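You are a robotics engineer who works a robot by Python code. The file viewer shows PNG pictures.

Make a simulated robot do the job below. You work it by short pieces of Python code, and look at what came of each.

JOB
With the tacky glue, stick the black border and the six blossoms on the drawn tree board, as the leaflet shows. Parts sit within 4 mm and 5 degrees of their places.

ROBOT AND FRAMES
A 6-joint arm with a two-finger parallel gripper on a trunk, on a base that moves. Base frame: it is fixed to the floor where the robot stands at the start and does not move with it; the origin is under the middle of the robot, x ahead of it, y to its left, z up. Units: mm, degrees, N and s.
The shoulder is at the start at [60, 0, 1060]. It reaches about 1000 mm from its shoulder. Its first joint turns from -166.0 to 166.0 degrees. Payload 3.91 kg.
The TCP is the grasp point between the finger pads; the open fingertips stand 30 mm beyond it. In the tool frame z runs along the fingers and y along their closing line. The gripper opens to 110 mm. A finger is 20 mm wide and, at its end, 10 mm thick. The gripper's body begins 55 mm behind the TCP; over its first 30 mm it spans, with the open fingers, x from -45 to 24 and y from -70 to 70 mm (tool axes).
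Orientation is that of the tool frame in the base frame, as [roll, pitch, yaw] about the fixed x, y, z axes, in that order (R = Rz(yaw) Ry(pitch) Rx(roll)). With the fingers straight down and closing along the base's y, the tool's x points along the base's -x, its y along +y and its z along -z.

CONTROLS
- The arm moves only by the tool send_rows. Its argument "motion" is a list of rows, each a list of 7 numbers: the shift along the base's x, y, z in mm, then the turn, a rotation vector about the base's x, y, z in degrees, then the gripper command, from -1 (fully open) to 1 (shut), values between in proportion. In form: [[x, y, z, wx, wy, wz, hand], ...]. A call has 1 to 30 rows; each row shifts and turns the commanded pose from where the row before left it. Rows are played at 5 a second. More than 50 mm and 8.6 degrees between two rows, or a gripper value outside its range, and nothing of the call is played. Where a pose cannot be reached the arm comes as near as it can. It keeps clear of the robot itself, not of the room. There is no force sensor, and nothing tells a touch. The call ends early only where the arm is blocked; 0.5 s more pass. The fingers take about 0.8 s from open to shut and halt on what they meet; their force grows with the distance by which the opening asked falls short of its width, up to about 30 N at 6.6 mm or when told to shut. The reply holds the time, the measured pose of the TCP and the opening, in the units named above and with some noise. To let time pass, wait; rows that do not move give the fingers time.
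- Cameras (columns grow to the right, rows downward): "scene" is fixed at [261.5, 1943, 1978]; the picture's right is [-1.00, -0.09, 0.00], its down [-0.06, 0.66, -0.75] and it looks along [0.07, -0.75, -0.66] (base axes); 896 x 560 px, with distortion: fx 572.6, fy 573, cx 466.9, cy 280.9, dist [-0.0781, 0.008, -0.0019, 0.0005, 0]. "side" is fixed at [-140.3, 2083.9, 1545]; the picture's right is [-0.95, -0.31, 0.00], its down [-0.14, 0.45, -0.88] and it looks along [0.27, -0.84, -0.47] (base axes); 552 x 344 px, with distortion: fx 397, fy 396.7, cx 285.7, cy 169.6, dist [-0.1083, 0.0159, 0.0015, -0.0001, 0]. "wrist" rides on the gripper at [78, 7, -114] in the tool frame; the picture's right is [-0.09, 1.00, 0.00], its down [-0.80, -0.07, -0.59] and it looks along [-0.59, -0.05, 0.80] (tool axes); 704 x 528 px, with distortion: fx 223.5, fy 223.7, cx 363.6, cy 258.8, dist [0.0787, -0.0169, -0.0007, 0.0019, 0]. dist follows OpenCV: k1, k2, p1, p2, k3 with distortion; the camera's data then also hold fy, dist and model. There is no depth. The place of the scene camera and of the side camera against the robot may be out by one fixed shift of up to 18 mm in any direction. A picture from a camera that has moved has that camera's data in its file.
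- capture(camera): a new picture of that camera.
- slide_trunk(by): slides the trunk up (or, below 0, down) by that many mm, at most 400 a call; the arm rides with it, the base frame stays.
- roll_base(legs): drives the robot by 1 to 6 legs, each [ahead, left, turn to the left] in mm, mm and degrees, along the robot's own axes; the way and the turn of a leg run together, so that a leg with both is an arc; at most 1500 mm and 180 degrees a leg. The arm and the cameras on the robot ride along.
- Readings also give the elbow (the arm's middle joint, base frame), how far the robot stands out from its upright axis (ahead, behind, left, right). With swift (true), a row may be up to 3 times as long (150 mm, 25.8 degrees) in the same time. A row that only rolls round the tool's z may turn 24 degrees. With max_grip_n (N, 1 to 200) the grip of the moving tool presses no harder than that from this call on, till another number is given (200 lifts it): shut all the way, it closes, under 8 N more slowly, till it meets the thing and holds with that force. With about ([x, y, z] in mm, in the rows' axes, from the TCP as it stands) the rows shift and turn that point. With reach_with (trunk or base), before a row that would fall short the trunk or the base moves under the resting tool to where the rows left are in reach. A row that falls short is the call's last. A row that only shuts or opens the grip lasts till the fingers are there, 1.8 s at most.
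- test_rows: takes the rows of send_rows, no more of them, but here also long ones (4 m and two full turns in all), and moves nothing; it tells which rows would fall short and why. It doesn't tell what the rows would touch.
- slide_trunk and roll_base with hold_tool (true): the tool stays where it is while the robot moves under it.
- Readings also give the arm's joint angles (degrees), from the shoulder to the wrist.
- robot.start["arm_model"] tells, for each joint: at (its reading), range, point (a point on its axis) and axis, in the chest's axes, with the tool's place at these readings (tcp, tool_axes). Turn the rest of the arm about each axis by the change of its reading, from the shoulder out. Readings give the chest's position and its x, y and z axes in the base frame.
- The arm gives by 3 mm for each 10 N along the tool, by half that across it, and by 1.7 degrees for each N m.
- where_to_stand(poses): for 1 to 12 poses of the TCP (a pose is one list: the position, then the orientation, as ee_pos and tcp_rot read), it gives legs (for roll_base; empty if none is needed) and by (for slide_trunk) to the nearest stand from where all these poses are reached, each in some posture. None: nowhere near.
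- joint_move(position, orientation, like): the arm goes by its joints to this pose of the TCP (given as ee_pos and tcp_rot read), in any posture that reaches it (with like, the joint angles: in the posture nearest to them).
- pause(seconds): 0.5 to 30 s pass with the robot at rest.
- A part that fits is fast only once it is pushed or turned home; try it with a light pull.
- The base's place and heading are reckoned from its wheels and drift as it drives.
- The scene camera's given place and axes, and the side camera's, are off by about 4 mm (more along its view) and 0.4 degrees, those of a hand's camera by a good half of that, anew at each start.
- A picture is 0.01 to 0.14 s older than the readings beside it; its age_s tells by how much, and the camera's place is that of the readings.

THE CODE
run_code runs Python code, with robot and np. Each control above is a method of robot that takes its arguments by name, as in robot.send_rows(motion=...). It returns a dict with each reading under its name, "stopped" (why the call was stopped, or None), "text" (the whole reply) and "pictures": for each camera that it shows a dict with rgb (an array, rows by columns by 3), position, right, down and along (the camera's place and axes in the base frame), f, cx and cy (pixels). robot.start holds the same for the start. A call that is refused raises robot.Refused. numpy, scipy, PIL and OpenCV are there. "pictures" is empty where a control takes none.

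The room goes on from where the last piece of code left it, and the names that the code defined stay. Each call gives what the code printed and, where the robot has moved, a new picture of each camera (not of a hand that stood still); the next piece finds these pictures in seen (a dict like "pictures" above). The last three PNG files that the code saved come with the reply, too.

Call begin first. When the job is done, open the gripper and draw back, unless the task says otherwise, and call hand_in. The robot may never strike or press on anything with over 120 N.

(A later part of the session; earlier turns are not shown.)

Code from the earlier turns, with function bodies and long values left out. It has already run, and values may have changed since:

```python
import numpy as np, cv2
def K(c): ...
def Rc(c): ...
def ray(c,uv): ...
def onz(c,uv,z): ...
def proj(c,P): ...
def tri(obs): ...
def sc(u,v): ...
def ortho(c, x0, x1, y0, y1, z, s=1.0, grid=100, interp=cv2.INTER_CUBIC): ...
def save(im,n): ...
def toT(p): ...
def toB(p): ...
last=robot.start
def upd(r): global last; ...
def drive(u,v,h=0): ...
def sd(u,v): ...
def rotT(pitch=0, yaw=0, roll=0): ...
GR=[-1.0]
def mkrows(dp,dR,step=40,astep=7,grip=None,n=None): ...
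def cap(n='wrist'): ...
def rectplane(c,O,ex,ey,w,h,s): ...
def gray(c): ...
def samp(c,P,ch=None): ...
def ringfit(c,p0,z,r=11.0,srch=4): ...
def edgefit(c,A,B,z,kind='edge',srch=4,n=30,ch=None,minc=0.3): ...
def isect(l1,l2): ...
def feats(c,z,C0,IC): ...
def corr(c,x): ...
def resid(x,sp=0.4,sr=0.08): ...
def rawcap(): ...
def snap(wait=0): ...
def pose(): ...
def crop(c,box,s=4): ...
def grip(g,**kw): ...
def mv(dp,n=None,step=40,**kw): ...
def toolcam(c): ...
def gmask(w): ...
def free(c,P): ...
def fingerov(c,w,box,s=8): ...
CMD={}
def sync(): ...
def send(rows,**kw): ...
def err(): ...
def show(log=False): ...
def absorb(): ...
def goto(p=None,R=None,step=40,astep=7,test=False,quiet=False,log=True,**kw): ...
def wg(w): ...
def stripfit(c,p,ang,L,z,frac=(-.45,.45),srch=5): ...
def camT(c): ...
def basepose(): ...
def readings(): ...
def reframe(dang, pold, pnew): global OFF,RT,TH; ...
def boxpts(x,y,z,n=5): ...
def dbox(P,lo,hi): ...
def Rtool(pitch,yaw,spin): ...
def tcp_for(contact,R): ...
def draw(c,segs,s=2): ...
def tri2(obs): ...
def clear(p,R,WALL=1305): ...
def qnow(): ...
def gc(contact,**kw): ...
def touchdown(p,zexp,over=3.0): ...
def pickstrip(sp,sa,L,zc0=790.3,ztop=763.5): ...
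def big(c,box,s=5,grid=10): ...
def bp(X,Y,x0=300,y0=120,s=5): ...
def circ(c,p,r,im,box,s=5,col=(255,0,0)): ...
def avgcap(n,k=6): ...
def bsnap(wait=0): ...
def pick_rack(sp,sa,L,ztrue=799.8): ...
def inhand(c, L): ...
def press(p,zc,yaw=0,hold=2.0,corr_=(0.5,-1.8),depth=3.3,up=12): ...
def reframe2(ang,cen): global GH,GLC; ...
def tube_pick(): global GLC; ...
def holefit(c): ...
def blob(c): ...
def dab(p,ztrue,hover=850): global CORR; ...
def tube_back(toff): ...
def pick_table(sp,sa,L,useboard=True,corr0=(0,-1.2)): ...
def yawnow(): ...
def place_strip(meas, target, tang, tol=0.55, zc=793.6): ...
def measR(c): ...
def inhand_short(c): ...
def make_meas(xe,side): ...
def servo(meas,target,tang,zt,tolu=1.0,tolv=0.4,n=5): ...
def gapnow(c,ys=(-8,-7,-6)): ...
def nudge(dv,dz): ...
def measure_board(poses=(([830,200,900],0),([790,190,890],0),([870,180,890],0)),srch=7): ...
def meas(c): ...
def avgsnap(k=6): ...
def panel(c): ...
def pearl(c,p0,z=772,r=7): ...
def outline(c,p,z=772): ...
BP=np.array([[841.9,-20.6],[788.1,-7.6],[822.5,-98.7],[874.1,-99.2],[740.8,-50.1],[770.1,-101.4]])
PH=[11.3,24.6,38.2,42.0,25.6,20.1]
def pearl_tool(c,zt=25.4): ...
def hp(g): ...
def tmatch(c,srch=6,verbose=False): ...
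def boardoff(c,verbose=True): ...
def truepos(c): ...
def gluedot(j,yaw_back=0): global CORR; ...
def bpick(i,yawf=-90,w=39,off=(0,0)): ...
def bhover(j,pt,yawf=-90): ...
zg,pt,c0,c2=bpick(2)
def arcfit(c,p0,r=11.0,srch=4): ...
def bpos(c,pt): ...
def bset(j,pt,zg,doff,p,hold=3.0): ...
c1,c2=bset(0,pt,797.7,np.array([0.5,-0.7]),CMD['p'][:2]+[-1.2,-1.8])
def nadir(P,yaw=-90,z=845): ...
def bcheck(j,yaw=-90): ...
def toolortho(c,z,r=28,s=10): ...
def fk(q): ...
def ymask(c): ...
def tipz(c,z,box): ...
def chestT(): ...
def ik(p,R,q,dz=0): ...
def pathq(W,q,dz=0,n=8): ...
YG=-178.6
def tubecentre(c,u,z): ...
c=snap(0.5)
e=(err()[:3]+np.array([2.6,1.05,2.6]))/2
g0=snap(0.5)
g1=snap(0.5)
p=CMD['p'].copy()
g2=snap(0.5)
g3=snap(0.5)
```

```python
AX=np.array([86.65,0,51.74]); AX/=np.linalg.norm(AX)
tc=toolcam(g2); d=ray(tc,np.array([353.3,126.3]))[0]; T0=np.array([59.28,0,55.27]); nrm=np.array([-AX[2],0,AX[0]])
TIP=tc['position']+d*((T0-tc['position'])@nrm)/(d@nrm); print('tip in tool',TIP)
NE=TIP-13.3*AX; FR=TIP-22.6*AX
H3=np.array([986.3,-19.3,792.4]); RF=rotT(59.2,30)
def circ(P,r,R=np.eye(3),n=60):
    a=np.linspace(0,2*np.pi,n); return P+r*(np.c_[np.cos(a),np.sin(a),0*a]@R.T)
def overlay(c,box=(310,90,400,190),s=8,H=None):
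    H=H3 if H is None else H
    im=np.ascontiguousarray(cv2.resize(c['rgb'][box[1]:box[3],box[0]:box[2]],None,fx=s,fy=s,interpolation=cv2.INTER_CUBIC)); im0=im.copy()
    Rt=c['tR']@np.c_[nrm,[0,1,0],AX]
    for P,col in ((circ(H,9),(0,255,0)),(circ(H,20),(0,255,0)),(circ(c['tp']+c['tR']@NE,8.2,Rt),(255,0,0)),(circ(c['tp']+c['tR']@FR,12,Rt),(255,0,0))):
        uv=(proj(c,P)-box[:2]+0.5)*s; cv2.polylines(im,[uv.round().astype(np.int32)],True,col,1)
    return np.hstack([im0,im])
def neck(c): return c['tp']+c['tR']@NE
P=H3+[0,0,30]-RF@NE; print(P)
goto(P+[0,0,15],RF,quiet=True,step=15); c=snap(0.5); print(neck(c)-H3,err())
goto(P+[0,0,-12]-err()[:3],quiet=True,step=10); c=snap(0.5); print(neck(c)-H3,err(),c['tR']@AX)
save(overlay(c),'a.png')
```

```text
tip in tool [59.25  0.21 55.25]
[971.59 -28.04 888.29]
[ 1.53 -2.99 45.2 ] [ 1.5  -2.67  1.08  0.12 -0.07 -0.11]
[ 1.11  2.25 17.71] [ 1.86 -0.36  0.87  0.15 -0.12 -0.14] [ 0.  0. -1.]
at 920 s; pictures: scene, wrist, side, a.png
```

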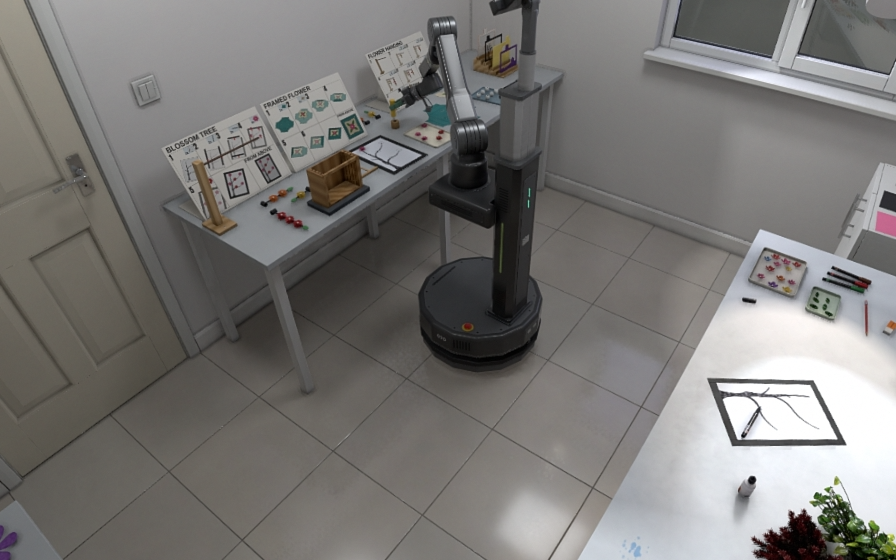

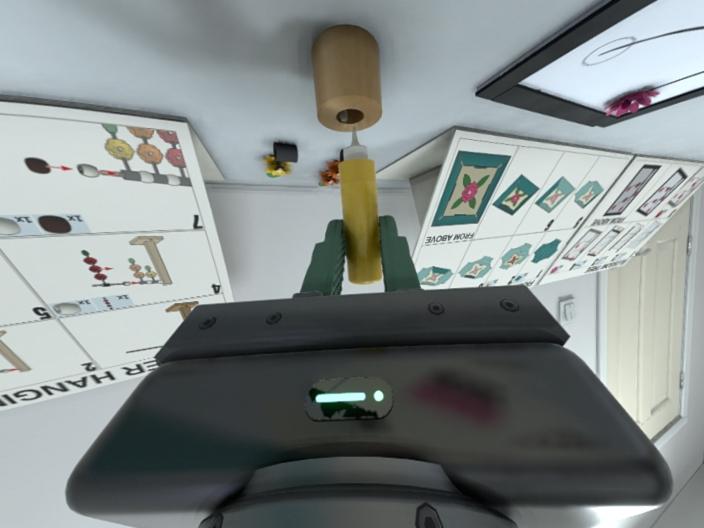

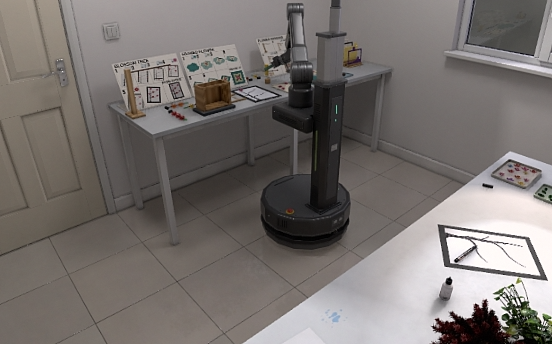

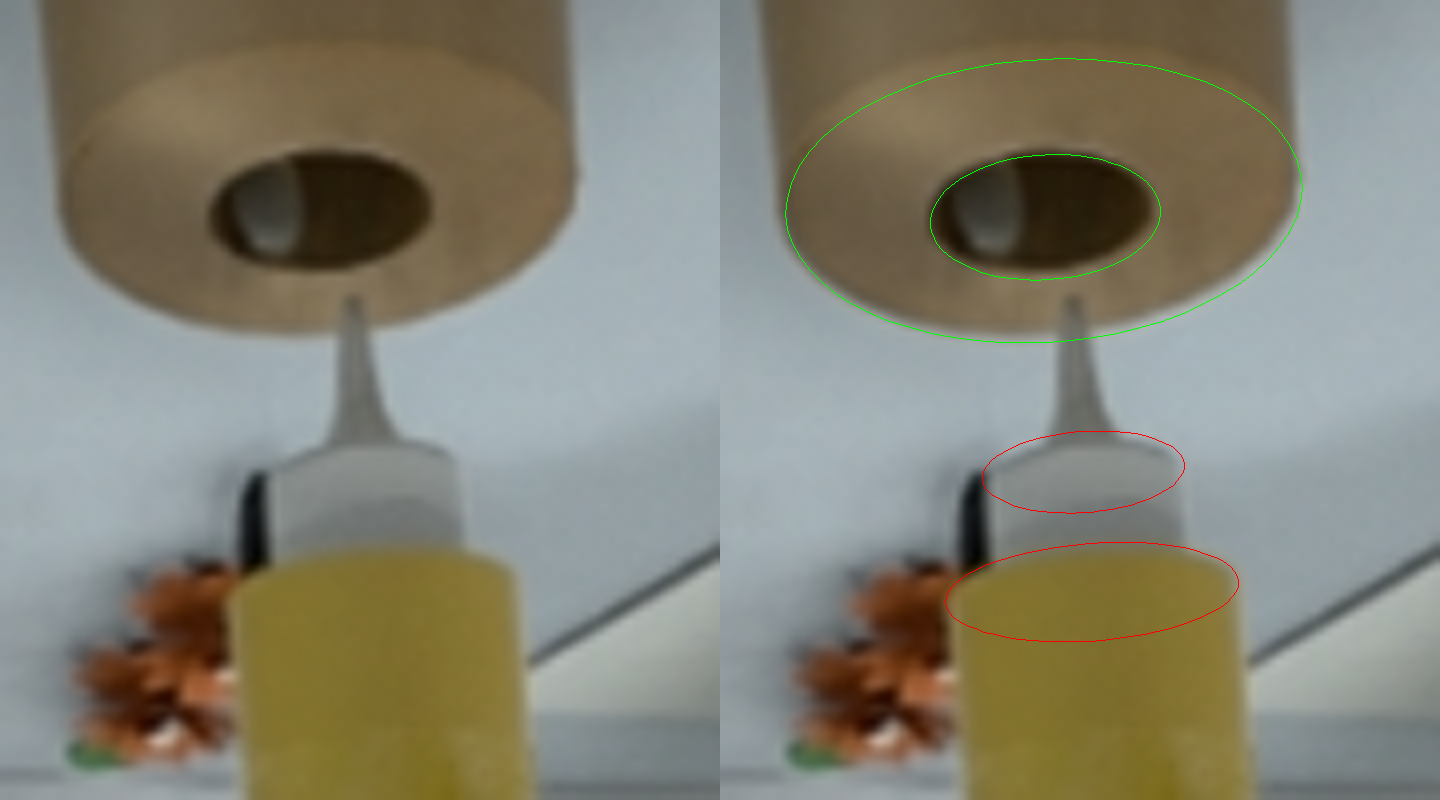

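```python
EF=np.array([np.cos(np.radians(30)),np.sin(np.radians(30)),0]); EL=np.array([-EF[1],EF[0],0])
def hlat(c):
    f=c['rgb'].astype(float); o=(f[...,0]-f[...,2]); t=np.arange(-28,28,0.05); out=[]
    for z in (791,788,785):
        P=np.r_[H3[:2],z]+t[:,None]*EL; s=samp(c,P,o); lo=np.median(np.r_[s[:60],s[-60:]])
        hl=np.median(s[(t>-17.5)&(t<-15)]); hr=np.median(s[(t<17.5)&(t>15)])
        l=t[np.argmax(s>(lo+hl)/2)]; r_=t[len(t)-1-np.argmax(s[::-1]>(lo+hr)/2)]; out.append(((l+r_)/2,r_-l))
    return np.mean(out,0)
def nerr(c):
    l,w=hlat(c); n=neck(c)-H3; return np.array([n@EF,n@EL-l,n[2]]),w
print(nerr(c))
e,w=nerr(c); p=CMD['p']-0.7*(e[0]*EF+e[1]*EL)+[0,0,3.5-e[2]]
goto(p,quiet=True,step=5); c=snap(0.5); print(nerr(c),err())
for it in range(4):
    e,w=nerr(c)
    if abs(e[0])<0.6 and abs(e[1])<0.35: break
    goto(CMD['p']-0.7*(e[0]*EF+e[1]*EL),quiet=True); c=snap(0.5); print(nerr(c),err())
save(overlay(c),'a.png')
```

```text
(array([ 2.08,  1.95, 17.71]), np.float64(40.250000000000576))
(array([ 0.14, -1.28,  2.62]), np.float64(40.083333333333904)) [ 2.78 -2.68  0.52  0.18 -0.22 -0.14]
(array([-1.61,  0.06,  3.14]), np.float64(40.466666666667244)) [ 1.05 -2.41  0.6   0.12 -0.18 -0.12]
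(array([ 0.29, -0.05,  2.42]), np.float64(40.26666666666724)) [ 1.82 -1.84  0.23  0.16 -0.21 -0.15]
at 924 s; pictures: scene, wrist, side, a.png
```

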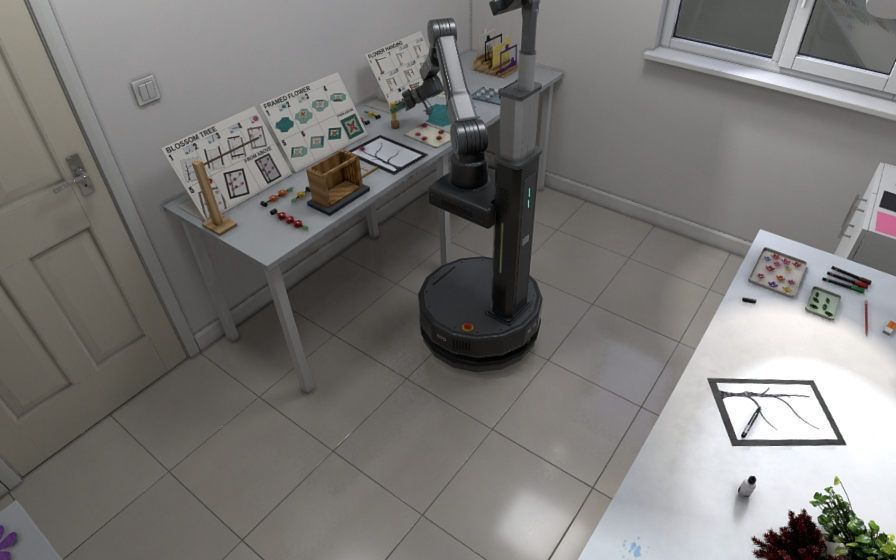

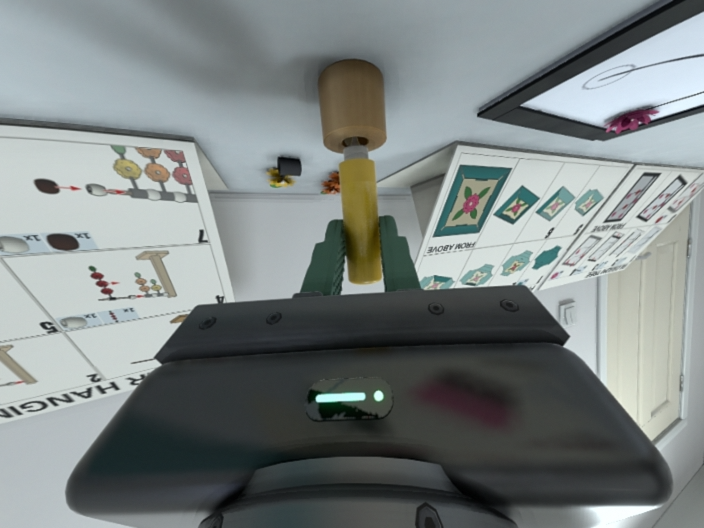

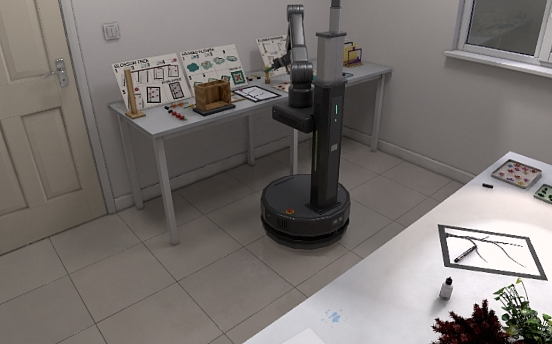

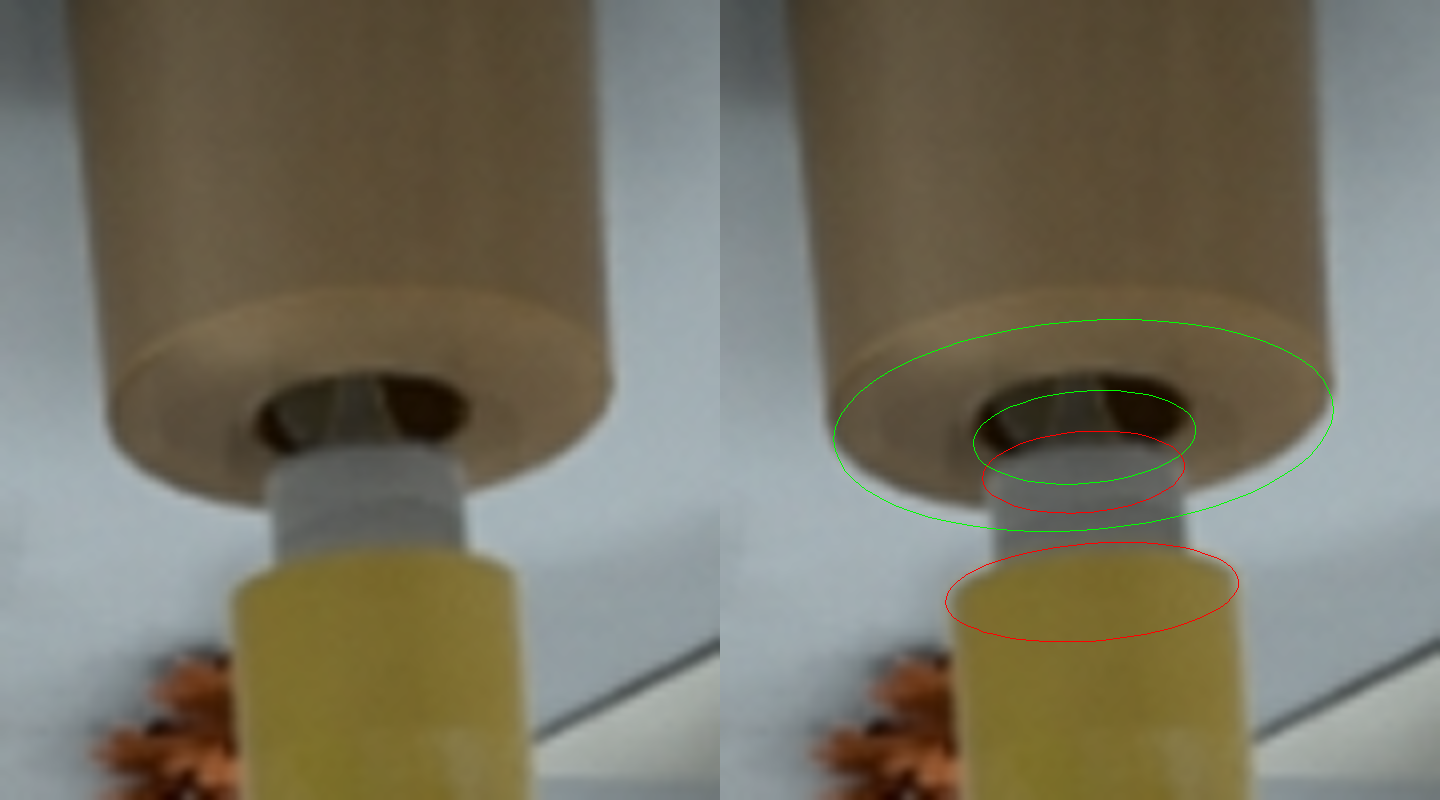

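```python
ims=[]
for k in range(3):
    goto(CMD['p']+[0,0,-2.5],quiet=True); c=snap(0.5); print(nerr(c),err()); ims.append(overlay(c,(315,115,395,180),6))
save(np.vstack(ims),'a.png')
```

```text
(array([ 1.35, -0.23,  1.65]), np.float64(40.25000000000057)) [ 2.47 -1.79  1.13  0.16 -0.26 -0.1 ]
(array([-1.94, -0.45,  0.38]), np.float64(40.816666666667246)) [ 0.58 -3.16  1.96  0.18 -0.19 -0.09]
(array([ 0.63,  0.14, -3.32]), np.float64(40.16666666666724)) [ 2.24 -2.07  1.44 -0.01 -0.   -0.26]
at 927 s; pictures: scene, wrist, side, a.png
```

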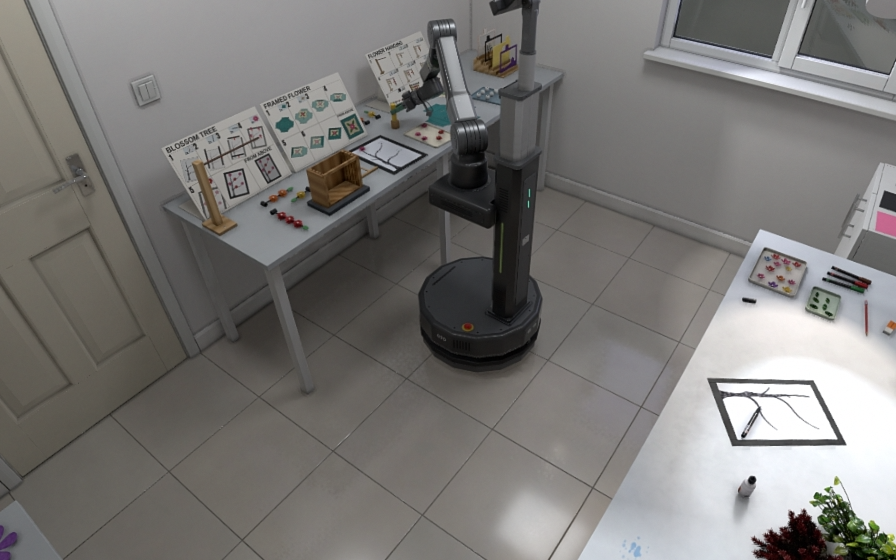

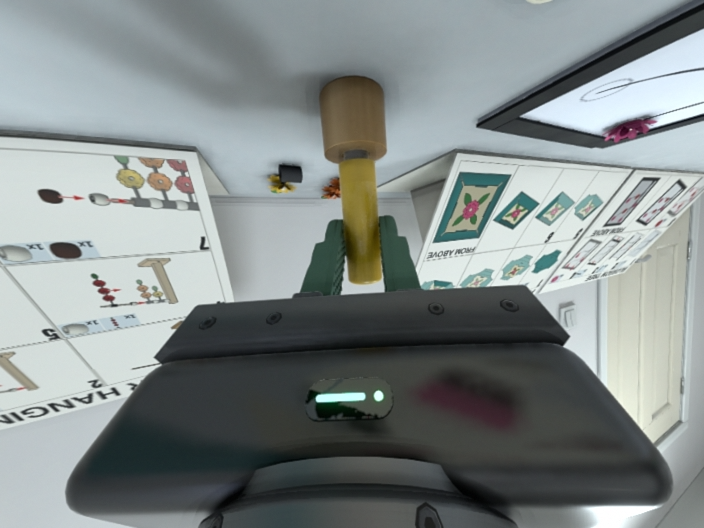

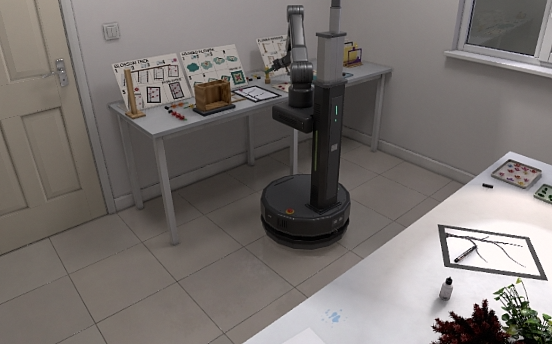

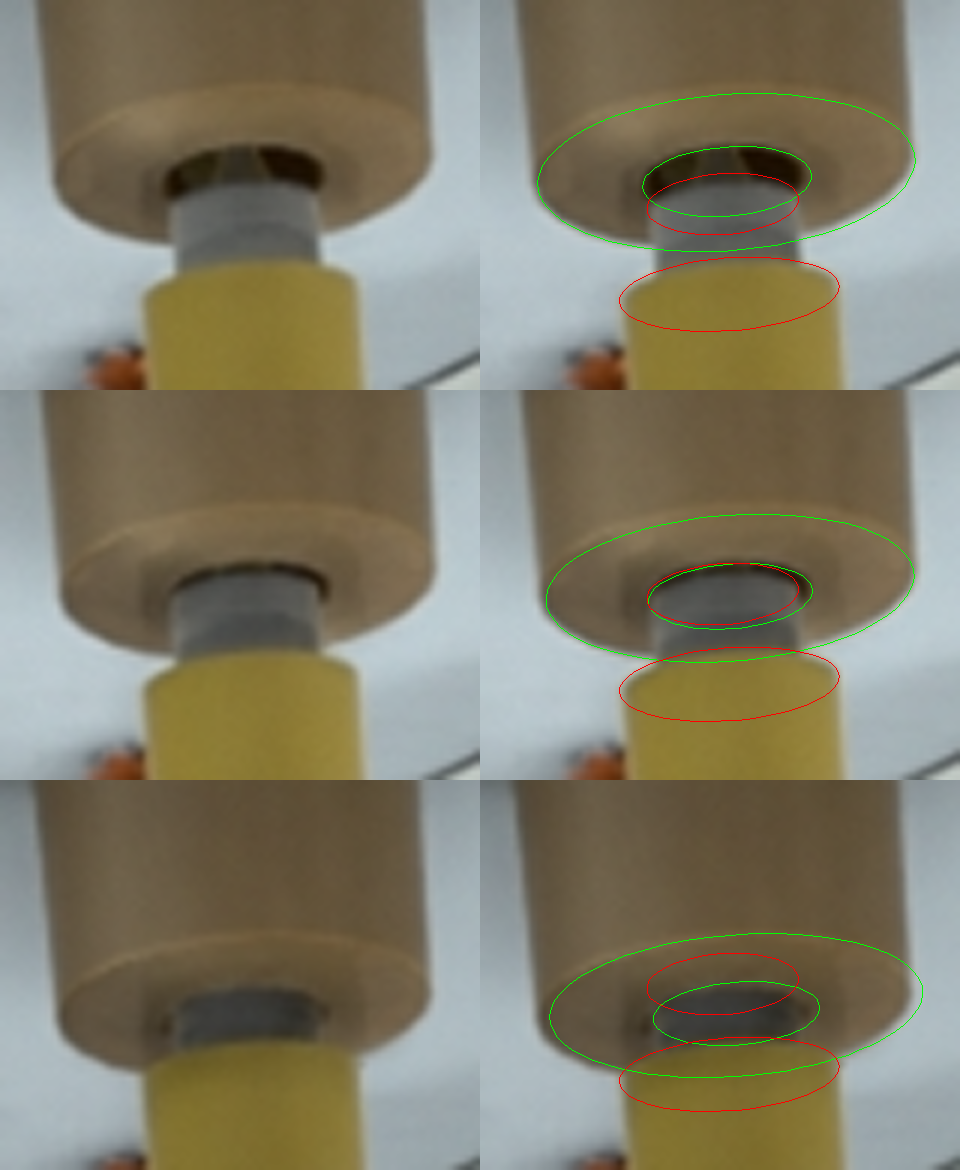

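```python
ims=[]
for k in range(3):
    goto(CMD['p']+[0,0,-2.0],quiet=True); c=snap(0.5); print(nerr(c),err()); ims.append(overlay(c,(315,125,395,190),6))
save(np.vstack(ims),'a.png')
```

```text
(array([-0.73,  0.11, -5.59]), np.float64(40.3833333333339)) [ 1.02 -2.33  1.34  0.1   0.01 -0.14]
(array([-0.2 ,  0.21, -6.56]), np.float64(40.51666666666724)) [ 2.15 -1.68  2.22 -0.01  0.07 -0.21]
(array([-0.14,  0.74, -8.81]), np.float64(40.60000000000058)) [ 1.47 -2.15  2.01  0.09 -0.26 -0.19]
at 930 s; pictures: scene, wrist, side, a.png
```

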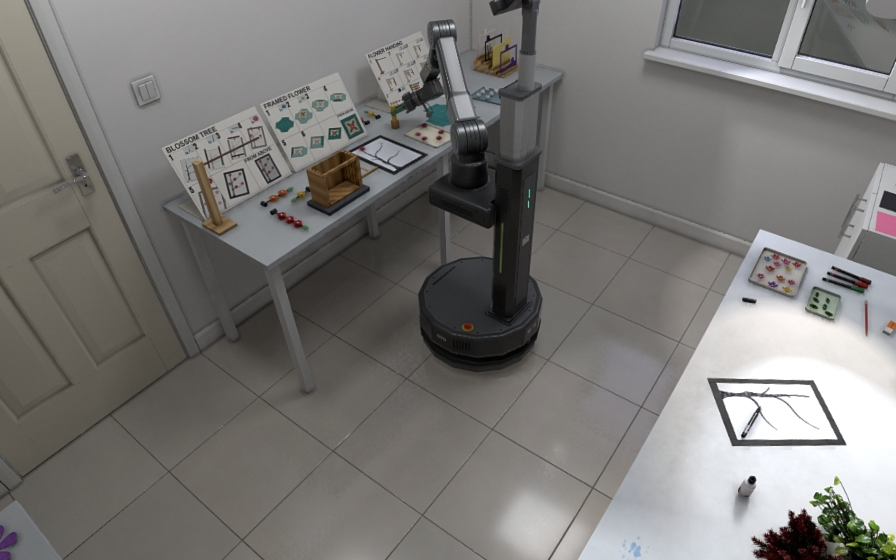

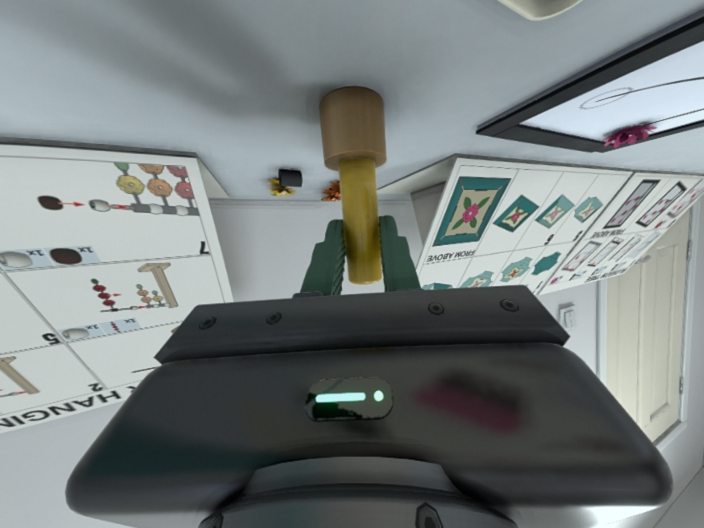

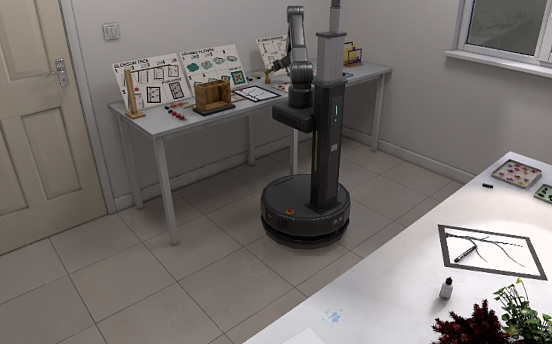

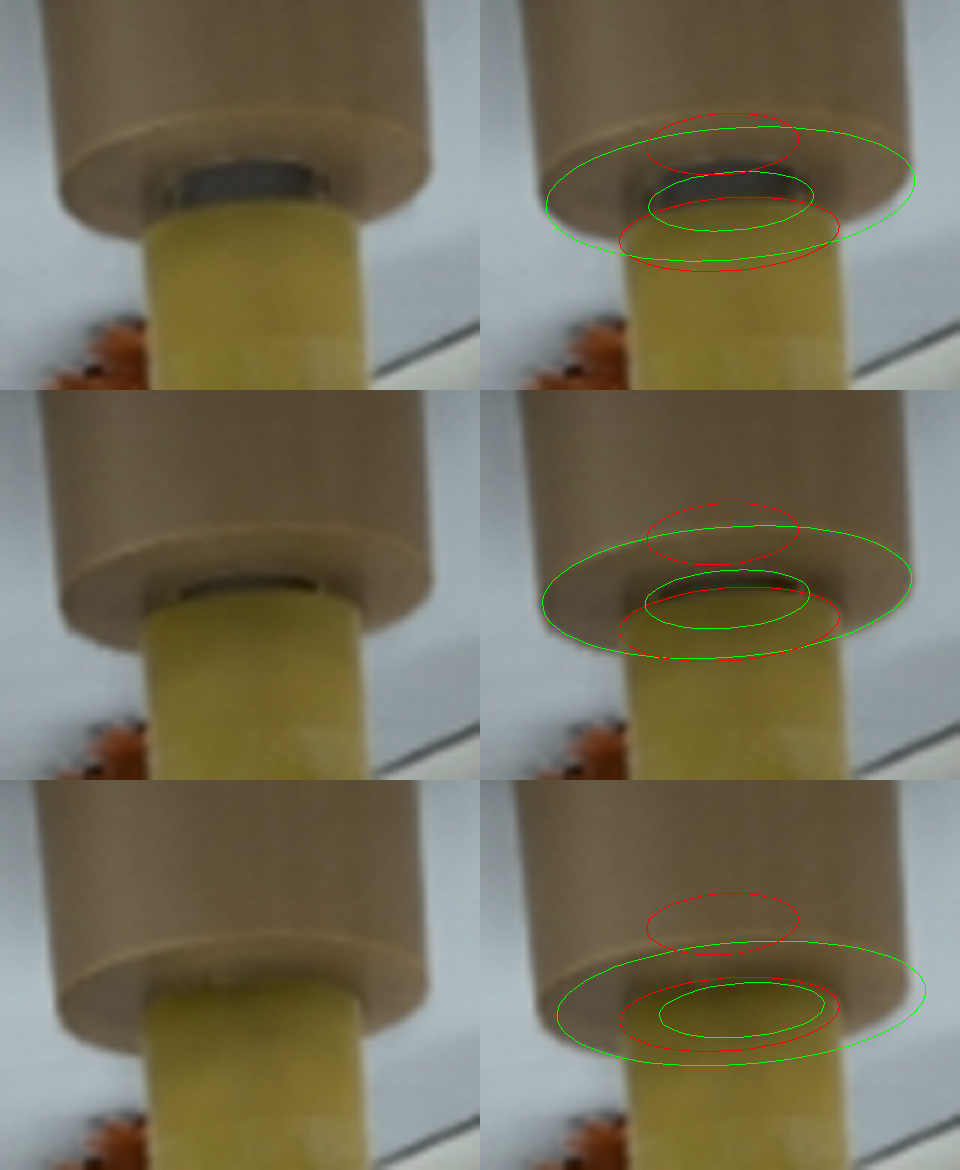

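```python
ims=[]
goto(CMD['p']+[0,0,-1.0]-0.4*EL,quiet=True); c=snap(0.5); print(nerr(c),err()); ims.append(big(c,(310,120,410,300),4))
grip(1,max_grip_n=1.5); c=snap(0.5); print(nerr(c),err()); ims.append(big(c,(310,120,410,300),4))
grip(wg(27.5),max_grip_n=3); c=snap(1.0); print(nerr(c),err()); ims.append(big(c,(310,120,410,300),4))
save(np.hstack(ims),'a.png')
```

```text
(array([ 0.34,  0.37, -7.64]), np.float64(40.46666666666724)) [ 1.5  -0.87  3.36  0.35 -0.3   0.02]
width 23.5
(array([  0.5 ,   0.34, -10.07]), np.float64(40.35000000000057)) [ 1.78 -1.55  2.14 -0.   -0.15  0.07]
width 27.1
(array([  0.39,  -0.32, -11.  ]), np.float64(40.433333333333906)) [ 2.28 -1.47  0.67  0.14 -0.16  0.15]
at 934 s; pictures: scene, wrist, side, a.png
```

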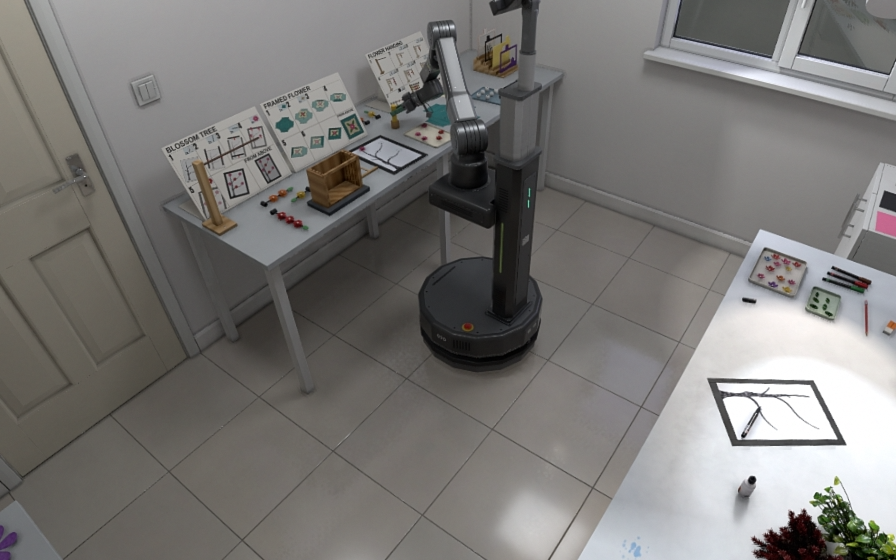

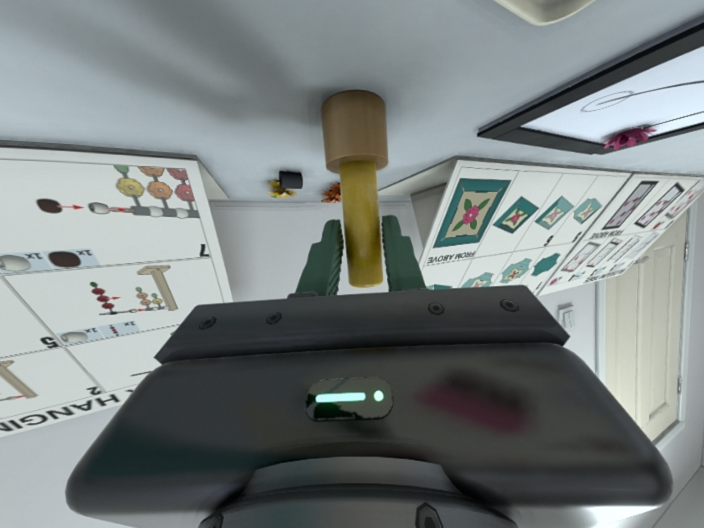

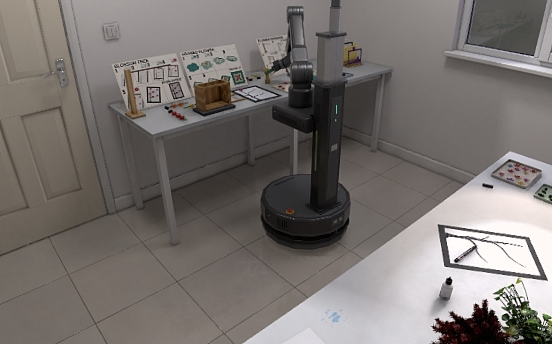

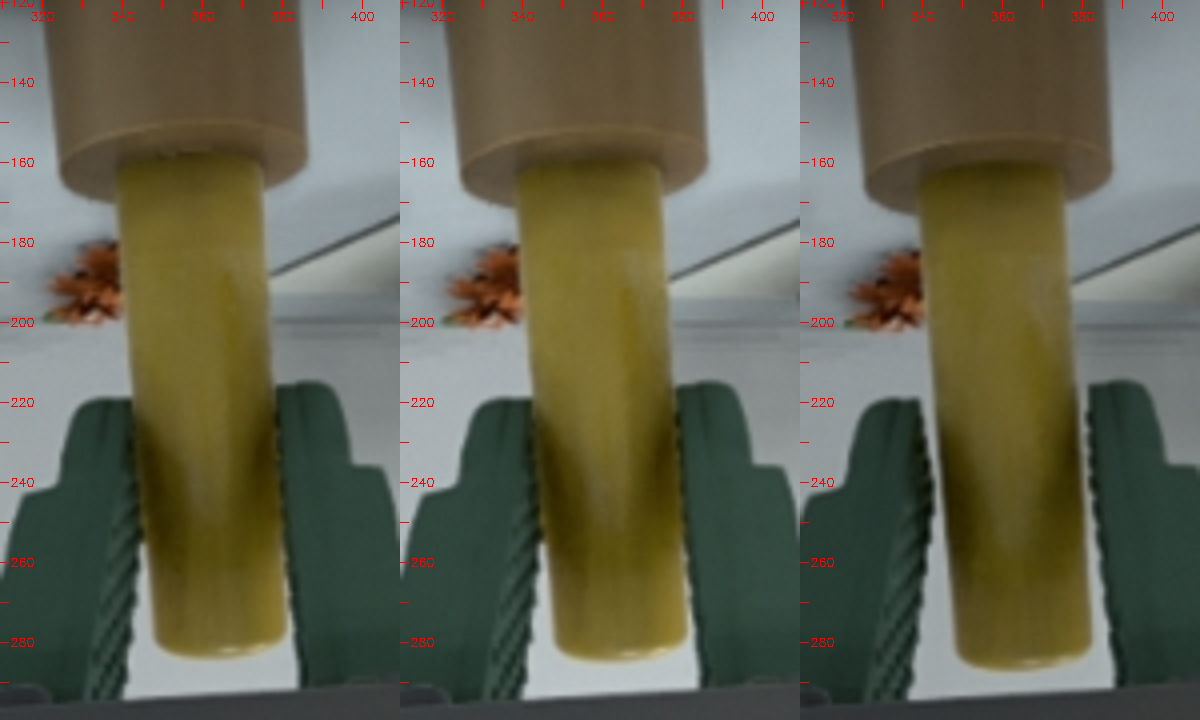

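```python
grip(wg(50),max_grip_n=8)
zt_=CMD['R'][:,2]
goto(CMD['p']-zt_*60,quiet=True,step=12); goto(CMD['p']+[-20,-10,50],quiet=True,step=20); c=snap(); 
goto([890,-50,925],rotT(0,30),quiet=True,astep=5); goto([880,-50,900],rotT(0,0),quiet=True)
c2=snap(0.5); print(last['joint angles'],err())
goto([890,-57,860],quiet=True); c3=snap(0.5)
for i in (0,1,3,4,5):
    try: print(i,pearl(c3,BP[i],z=770)-BP[i])
    except Exception as e: print(i,e)
save(ortho(c3,720,920,-140,40,770,4,grid=0),'a.png'); save(big(c,(280,60,440,300),3),'b.png')
```

```text
width 50.1
[21.4, 47.0, 0.0, 71.5, 0.3, 61.5, -20.2] [ 2.39 -2.22  0.88  0.21 -0.04  0.37]
0 [-0.54 -0.75]
1 [ 1.49 -0.4 ]
3 [ 0.55 -0.84]
4 unsupported operand type(s) for -: 'NoneType' and 'float'
5 [2.54 0.63]
at 943 s; pictures: scene, wrist, side, a.png, b.png
```

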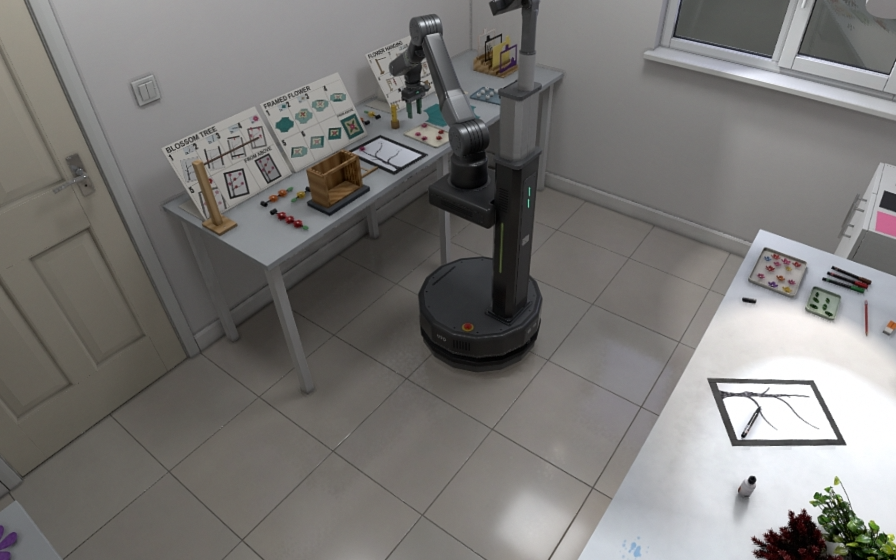

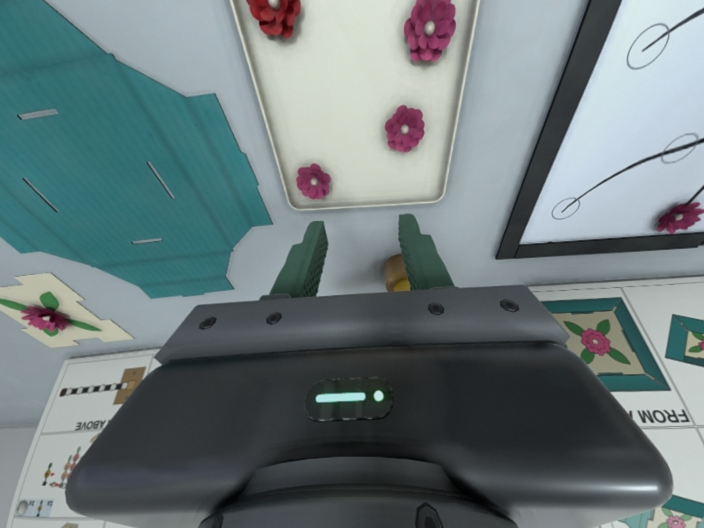

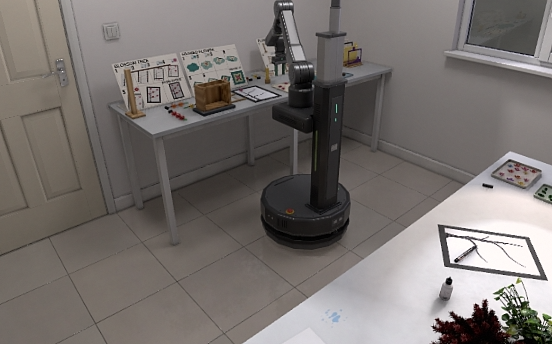

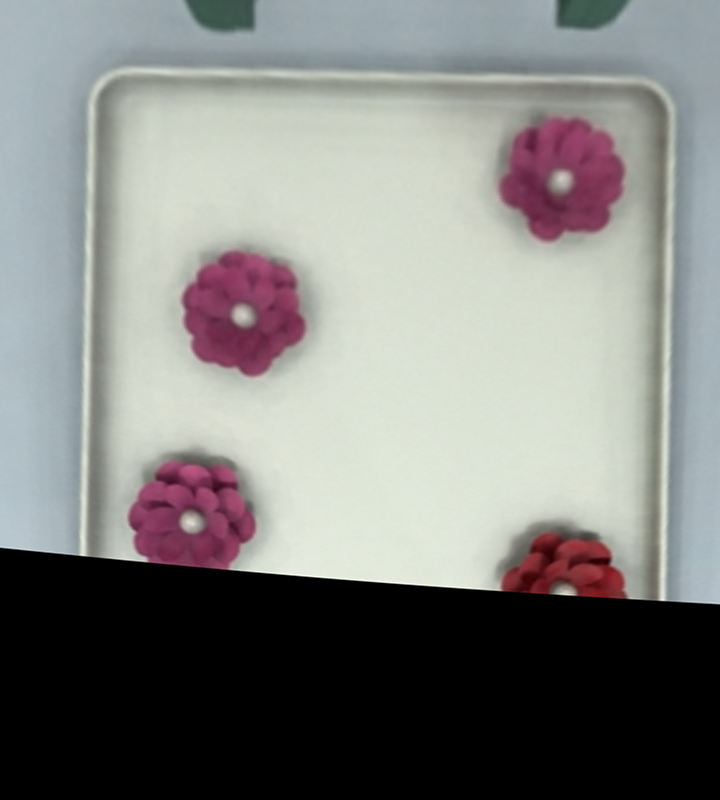

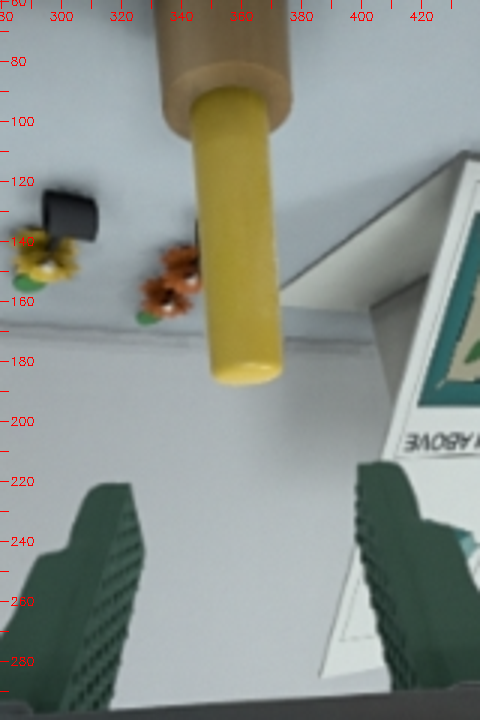

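```python
def traymeas(i,yaw=-90):
    R=rotT(0,yaw); off=(R@np.array([76,7,0]))[:2]
    goto([*(BP[i]-off),845],R,quiet=True); c=snap(0.5); pp=pearl(c,BP[i],z=770); r,h=outline(c,pp)
    ph=np.degrees(np.angle(h[2]))/6%60; print(i,pp,'was',BP[i],'phase %.1f was %.1f'%(ph,PH[i]),'amp %.2f'%abs(h[2])); BP[i]=pp; PH[i]=ph; return c
GR[0]=wg(35)
goto([860,-80,860],rotT(0,-90),quiet=True)
traymeas(0); traymeas(3)
off=np.array([-1,1])/np.sqrt(2)*5.5
goto([*(BP[3]+off),830],rotT(0,-48),quiet=True); goto([*(BP[3]+off),810],quiet=True,step=10); c=snap(0.5); pp=pearl(c,BP[3],z=769); print(pp,c['tp'],err(),last['width'])
e=pp+off-c['tp'][:2]; goto([*(CMD['p'][:2]+e),805],quiet=True); c=snap(0.5); print(pearl(c,BP[3],z=769)+off,c['tp'],err())
save(big(c,(270,150,460,300),5),'a.png')
```

```text
0 [841.35 -19.54] was [841.79 -20.07] phase 12.2 was 11.2 amp 0.67
3 [875.58 -99.14] was [874.1 -99.2] phase 41.8 was 42.0 amp 0.71
[874.65 -99.52] [873.08 -96.77 809.04] [ 1.49 -1.2  -0.68 -0.11 -0.03  0.21] 35.4
[871.75 -96.56] [871.26 -95.7  805.82] [ 1.49 -1.46  0.16 -0.12 -0.    0.23]
at 953 s; pictures: scene, wrist, side, a.png
```

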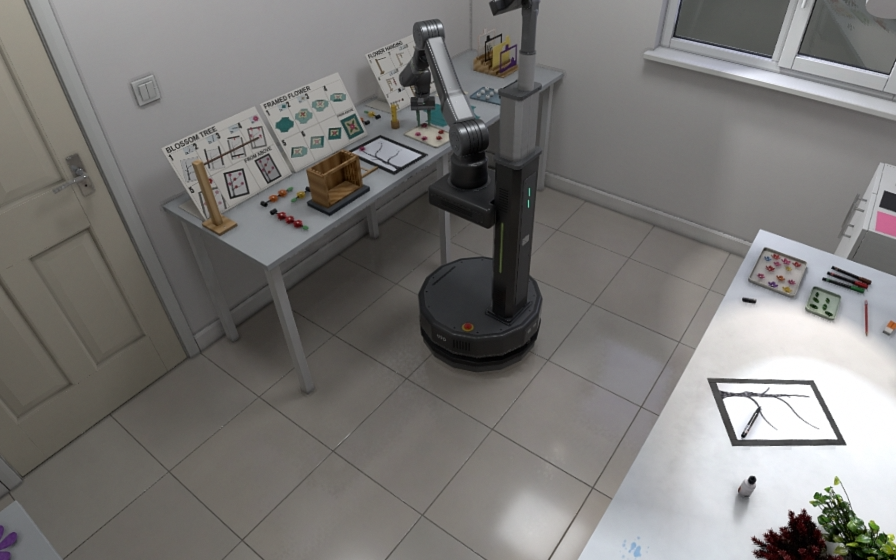

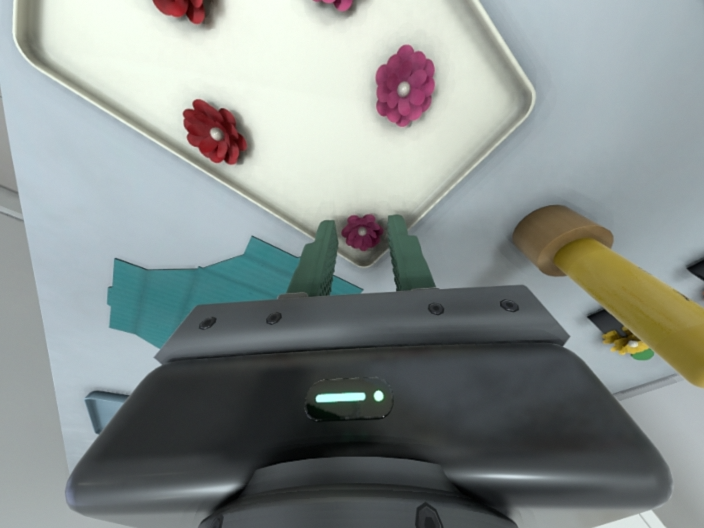

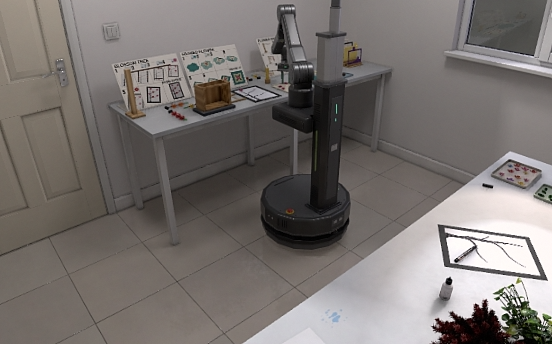

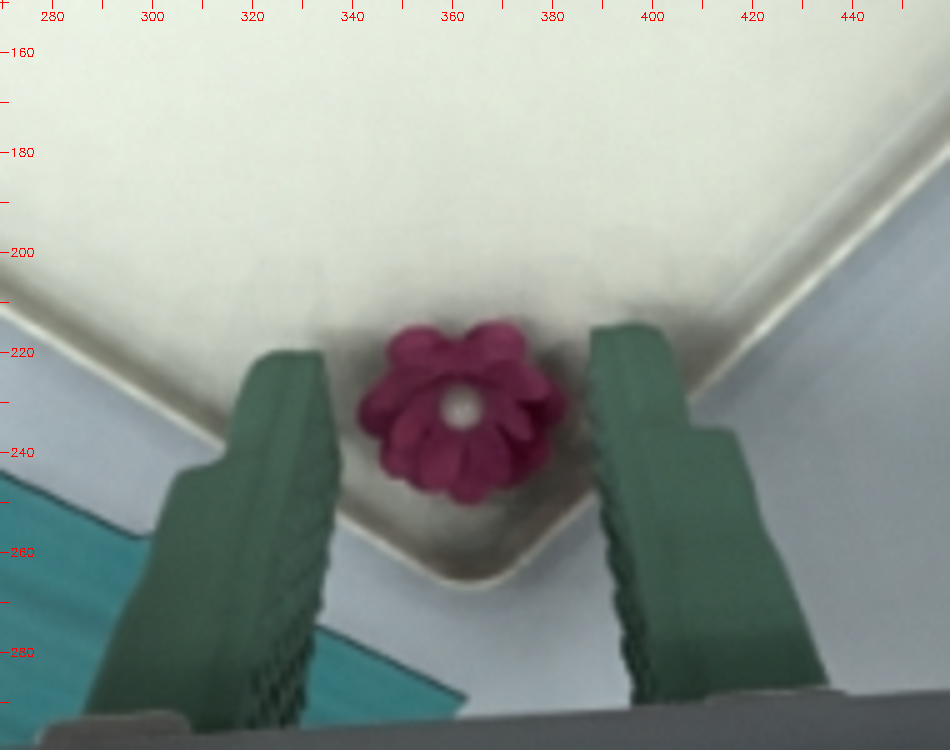

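```python
ZP=768.7
p=CMD['p'][:2].copy()
goto([*p,798.5],quiet=True,step=3); c=snap(0.3); print(c['tp'],err())
grip(1,max_grip_n=5); c=snap(); zg=c['tp'][2]
goto([*p,808],quiet=True,step=4); goto([*p,825],quiet=True,step=10); c1=snap(); print(pearl(toolcam(c1),[-5,0],z=zg-ZP,r=9))
goto([838,-82,825],rotT(0,-60),quiet=True); goto([838,-82,804],quiet=True,step=10); ez=err()[2]
goto([838,-82,zg-ez-0.5],quiet=True,step=3); print(err()); grip(wg(38),max_grip_n=8); goto([838,-82,835],quiet=True,step=15)
c2=snap(); BP[3]=pearl(c2,[841,-86],z=ZP,r=10); PH[3]=30; c3=traymeas(3)
save(big(c1,(270,150,460,300),4),'a.png')
```

```text
Traceback (most recent call last):
  File "code115", line 4, in <module>
    goto([*p,798.5],quiet=True,step=3); c=snap(0.3); print(c['tp'],err())
                                          ~~~~^^^^^
  File "code14", line 12, in snap
    if wait: upd(robot.pause(seconds=wait))
                 ~~~~~~~~~~~^^^^^^^^^^^^^^
Refused: 0.3 is not a number from 0.5 to 30
at 954 s; pictures: scene, wrist, side
```

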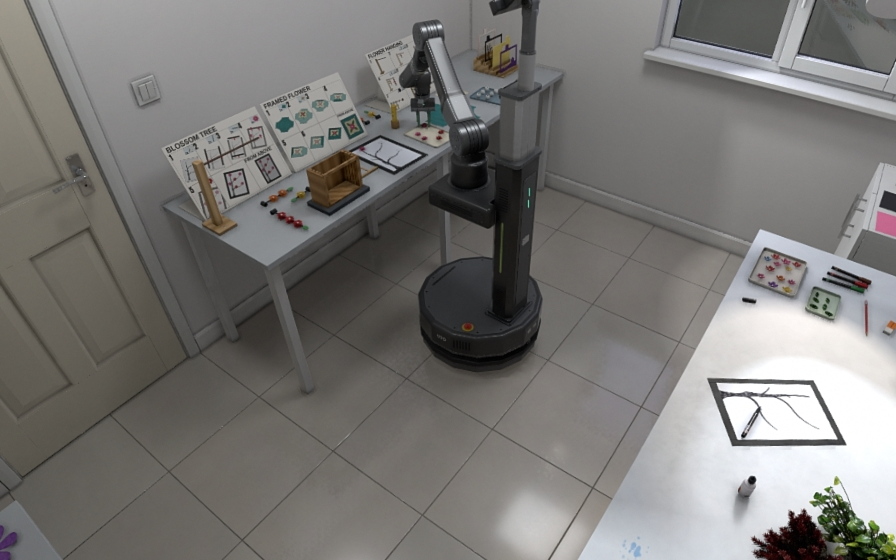

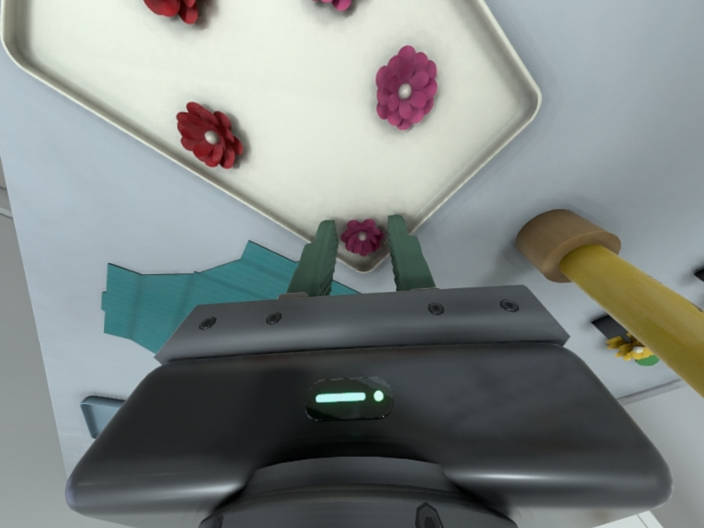

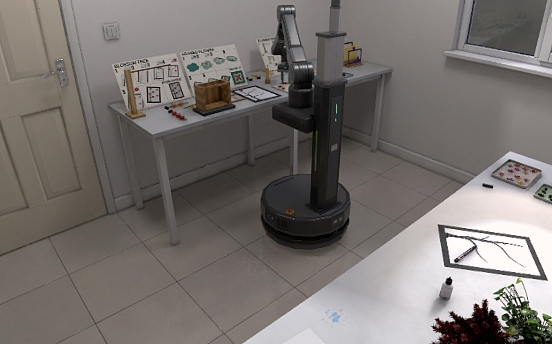

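```python
c=snap(); print(c['tp'],err())
grip(1,max_grip_n=5); c=snap(); zg=c['tp'][2]
goto([*p,808],quiet=True,step=4); goto([*p,825],quiet=True,step=10); c1=snap(); print(zg,pearl(toolcam(c1),[-5,0],z=zg-ZP,r=9))
goto([838,-82,825],rotT(0,-60),quiet=True); goto([838,-82,804],quiet=True,step=10); ez=err()[2]
goto([838,-82,zg-ez-0.5],quiet=True,step=3); print(err()); grip(wg(38),max_grip_n=8); goto([838,-82,835],quiet=True,step=15)
c2=snap(); BP[3]=pearl(c2,[841,-86],z=ZP,r=10); PH[3]=30; c3=traymeas(3)
save(big(c1,(270,150,460,300),4),'a.png')
```

```text
[870.27 -94.74 799.42] [ 1.67 -0.19  1.06 -0.16 -0.01  0.24]
width 28.6
799.3158713937963 [-7.01  0.47]
[ 1.7  -1.59  0.92 -0.19 -0.04  0.32]
width 38.2
3 [842.5  -89.41] was [843.59 -89.12] phase 29.9 was 30.0 amp 0.70
at 964 s; pictures: scene, wrist, side, a.png
```

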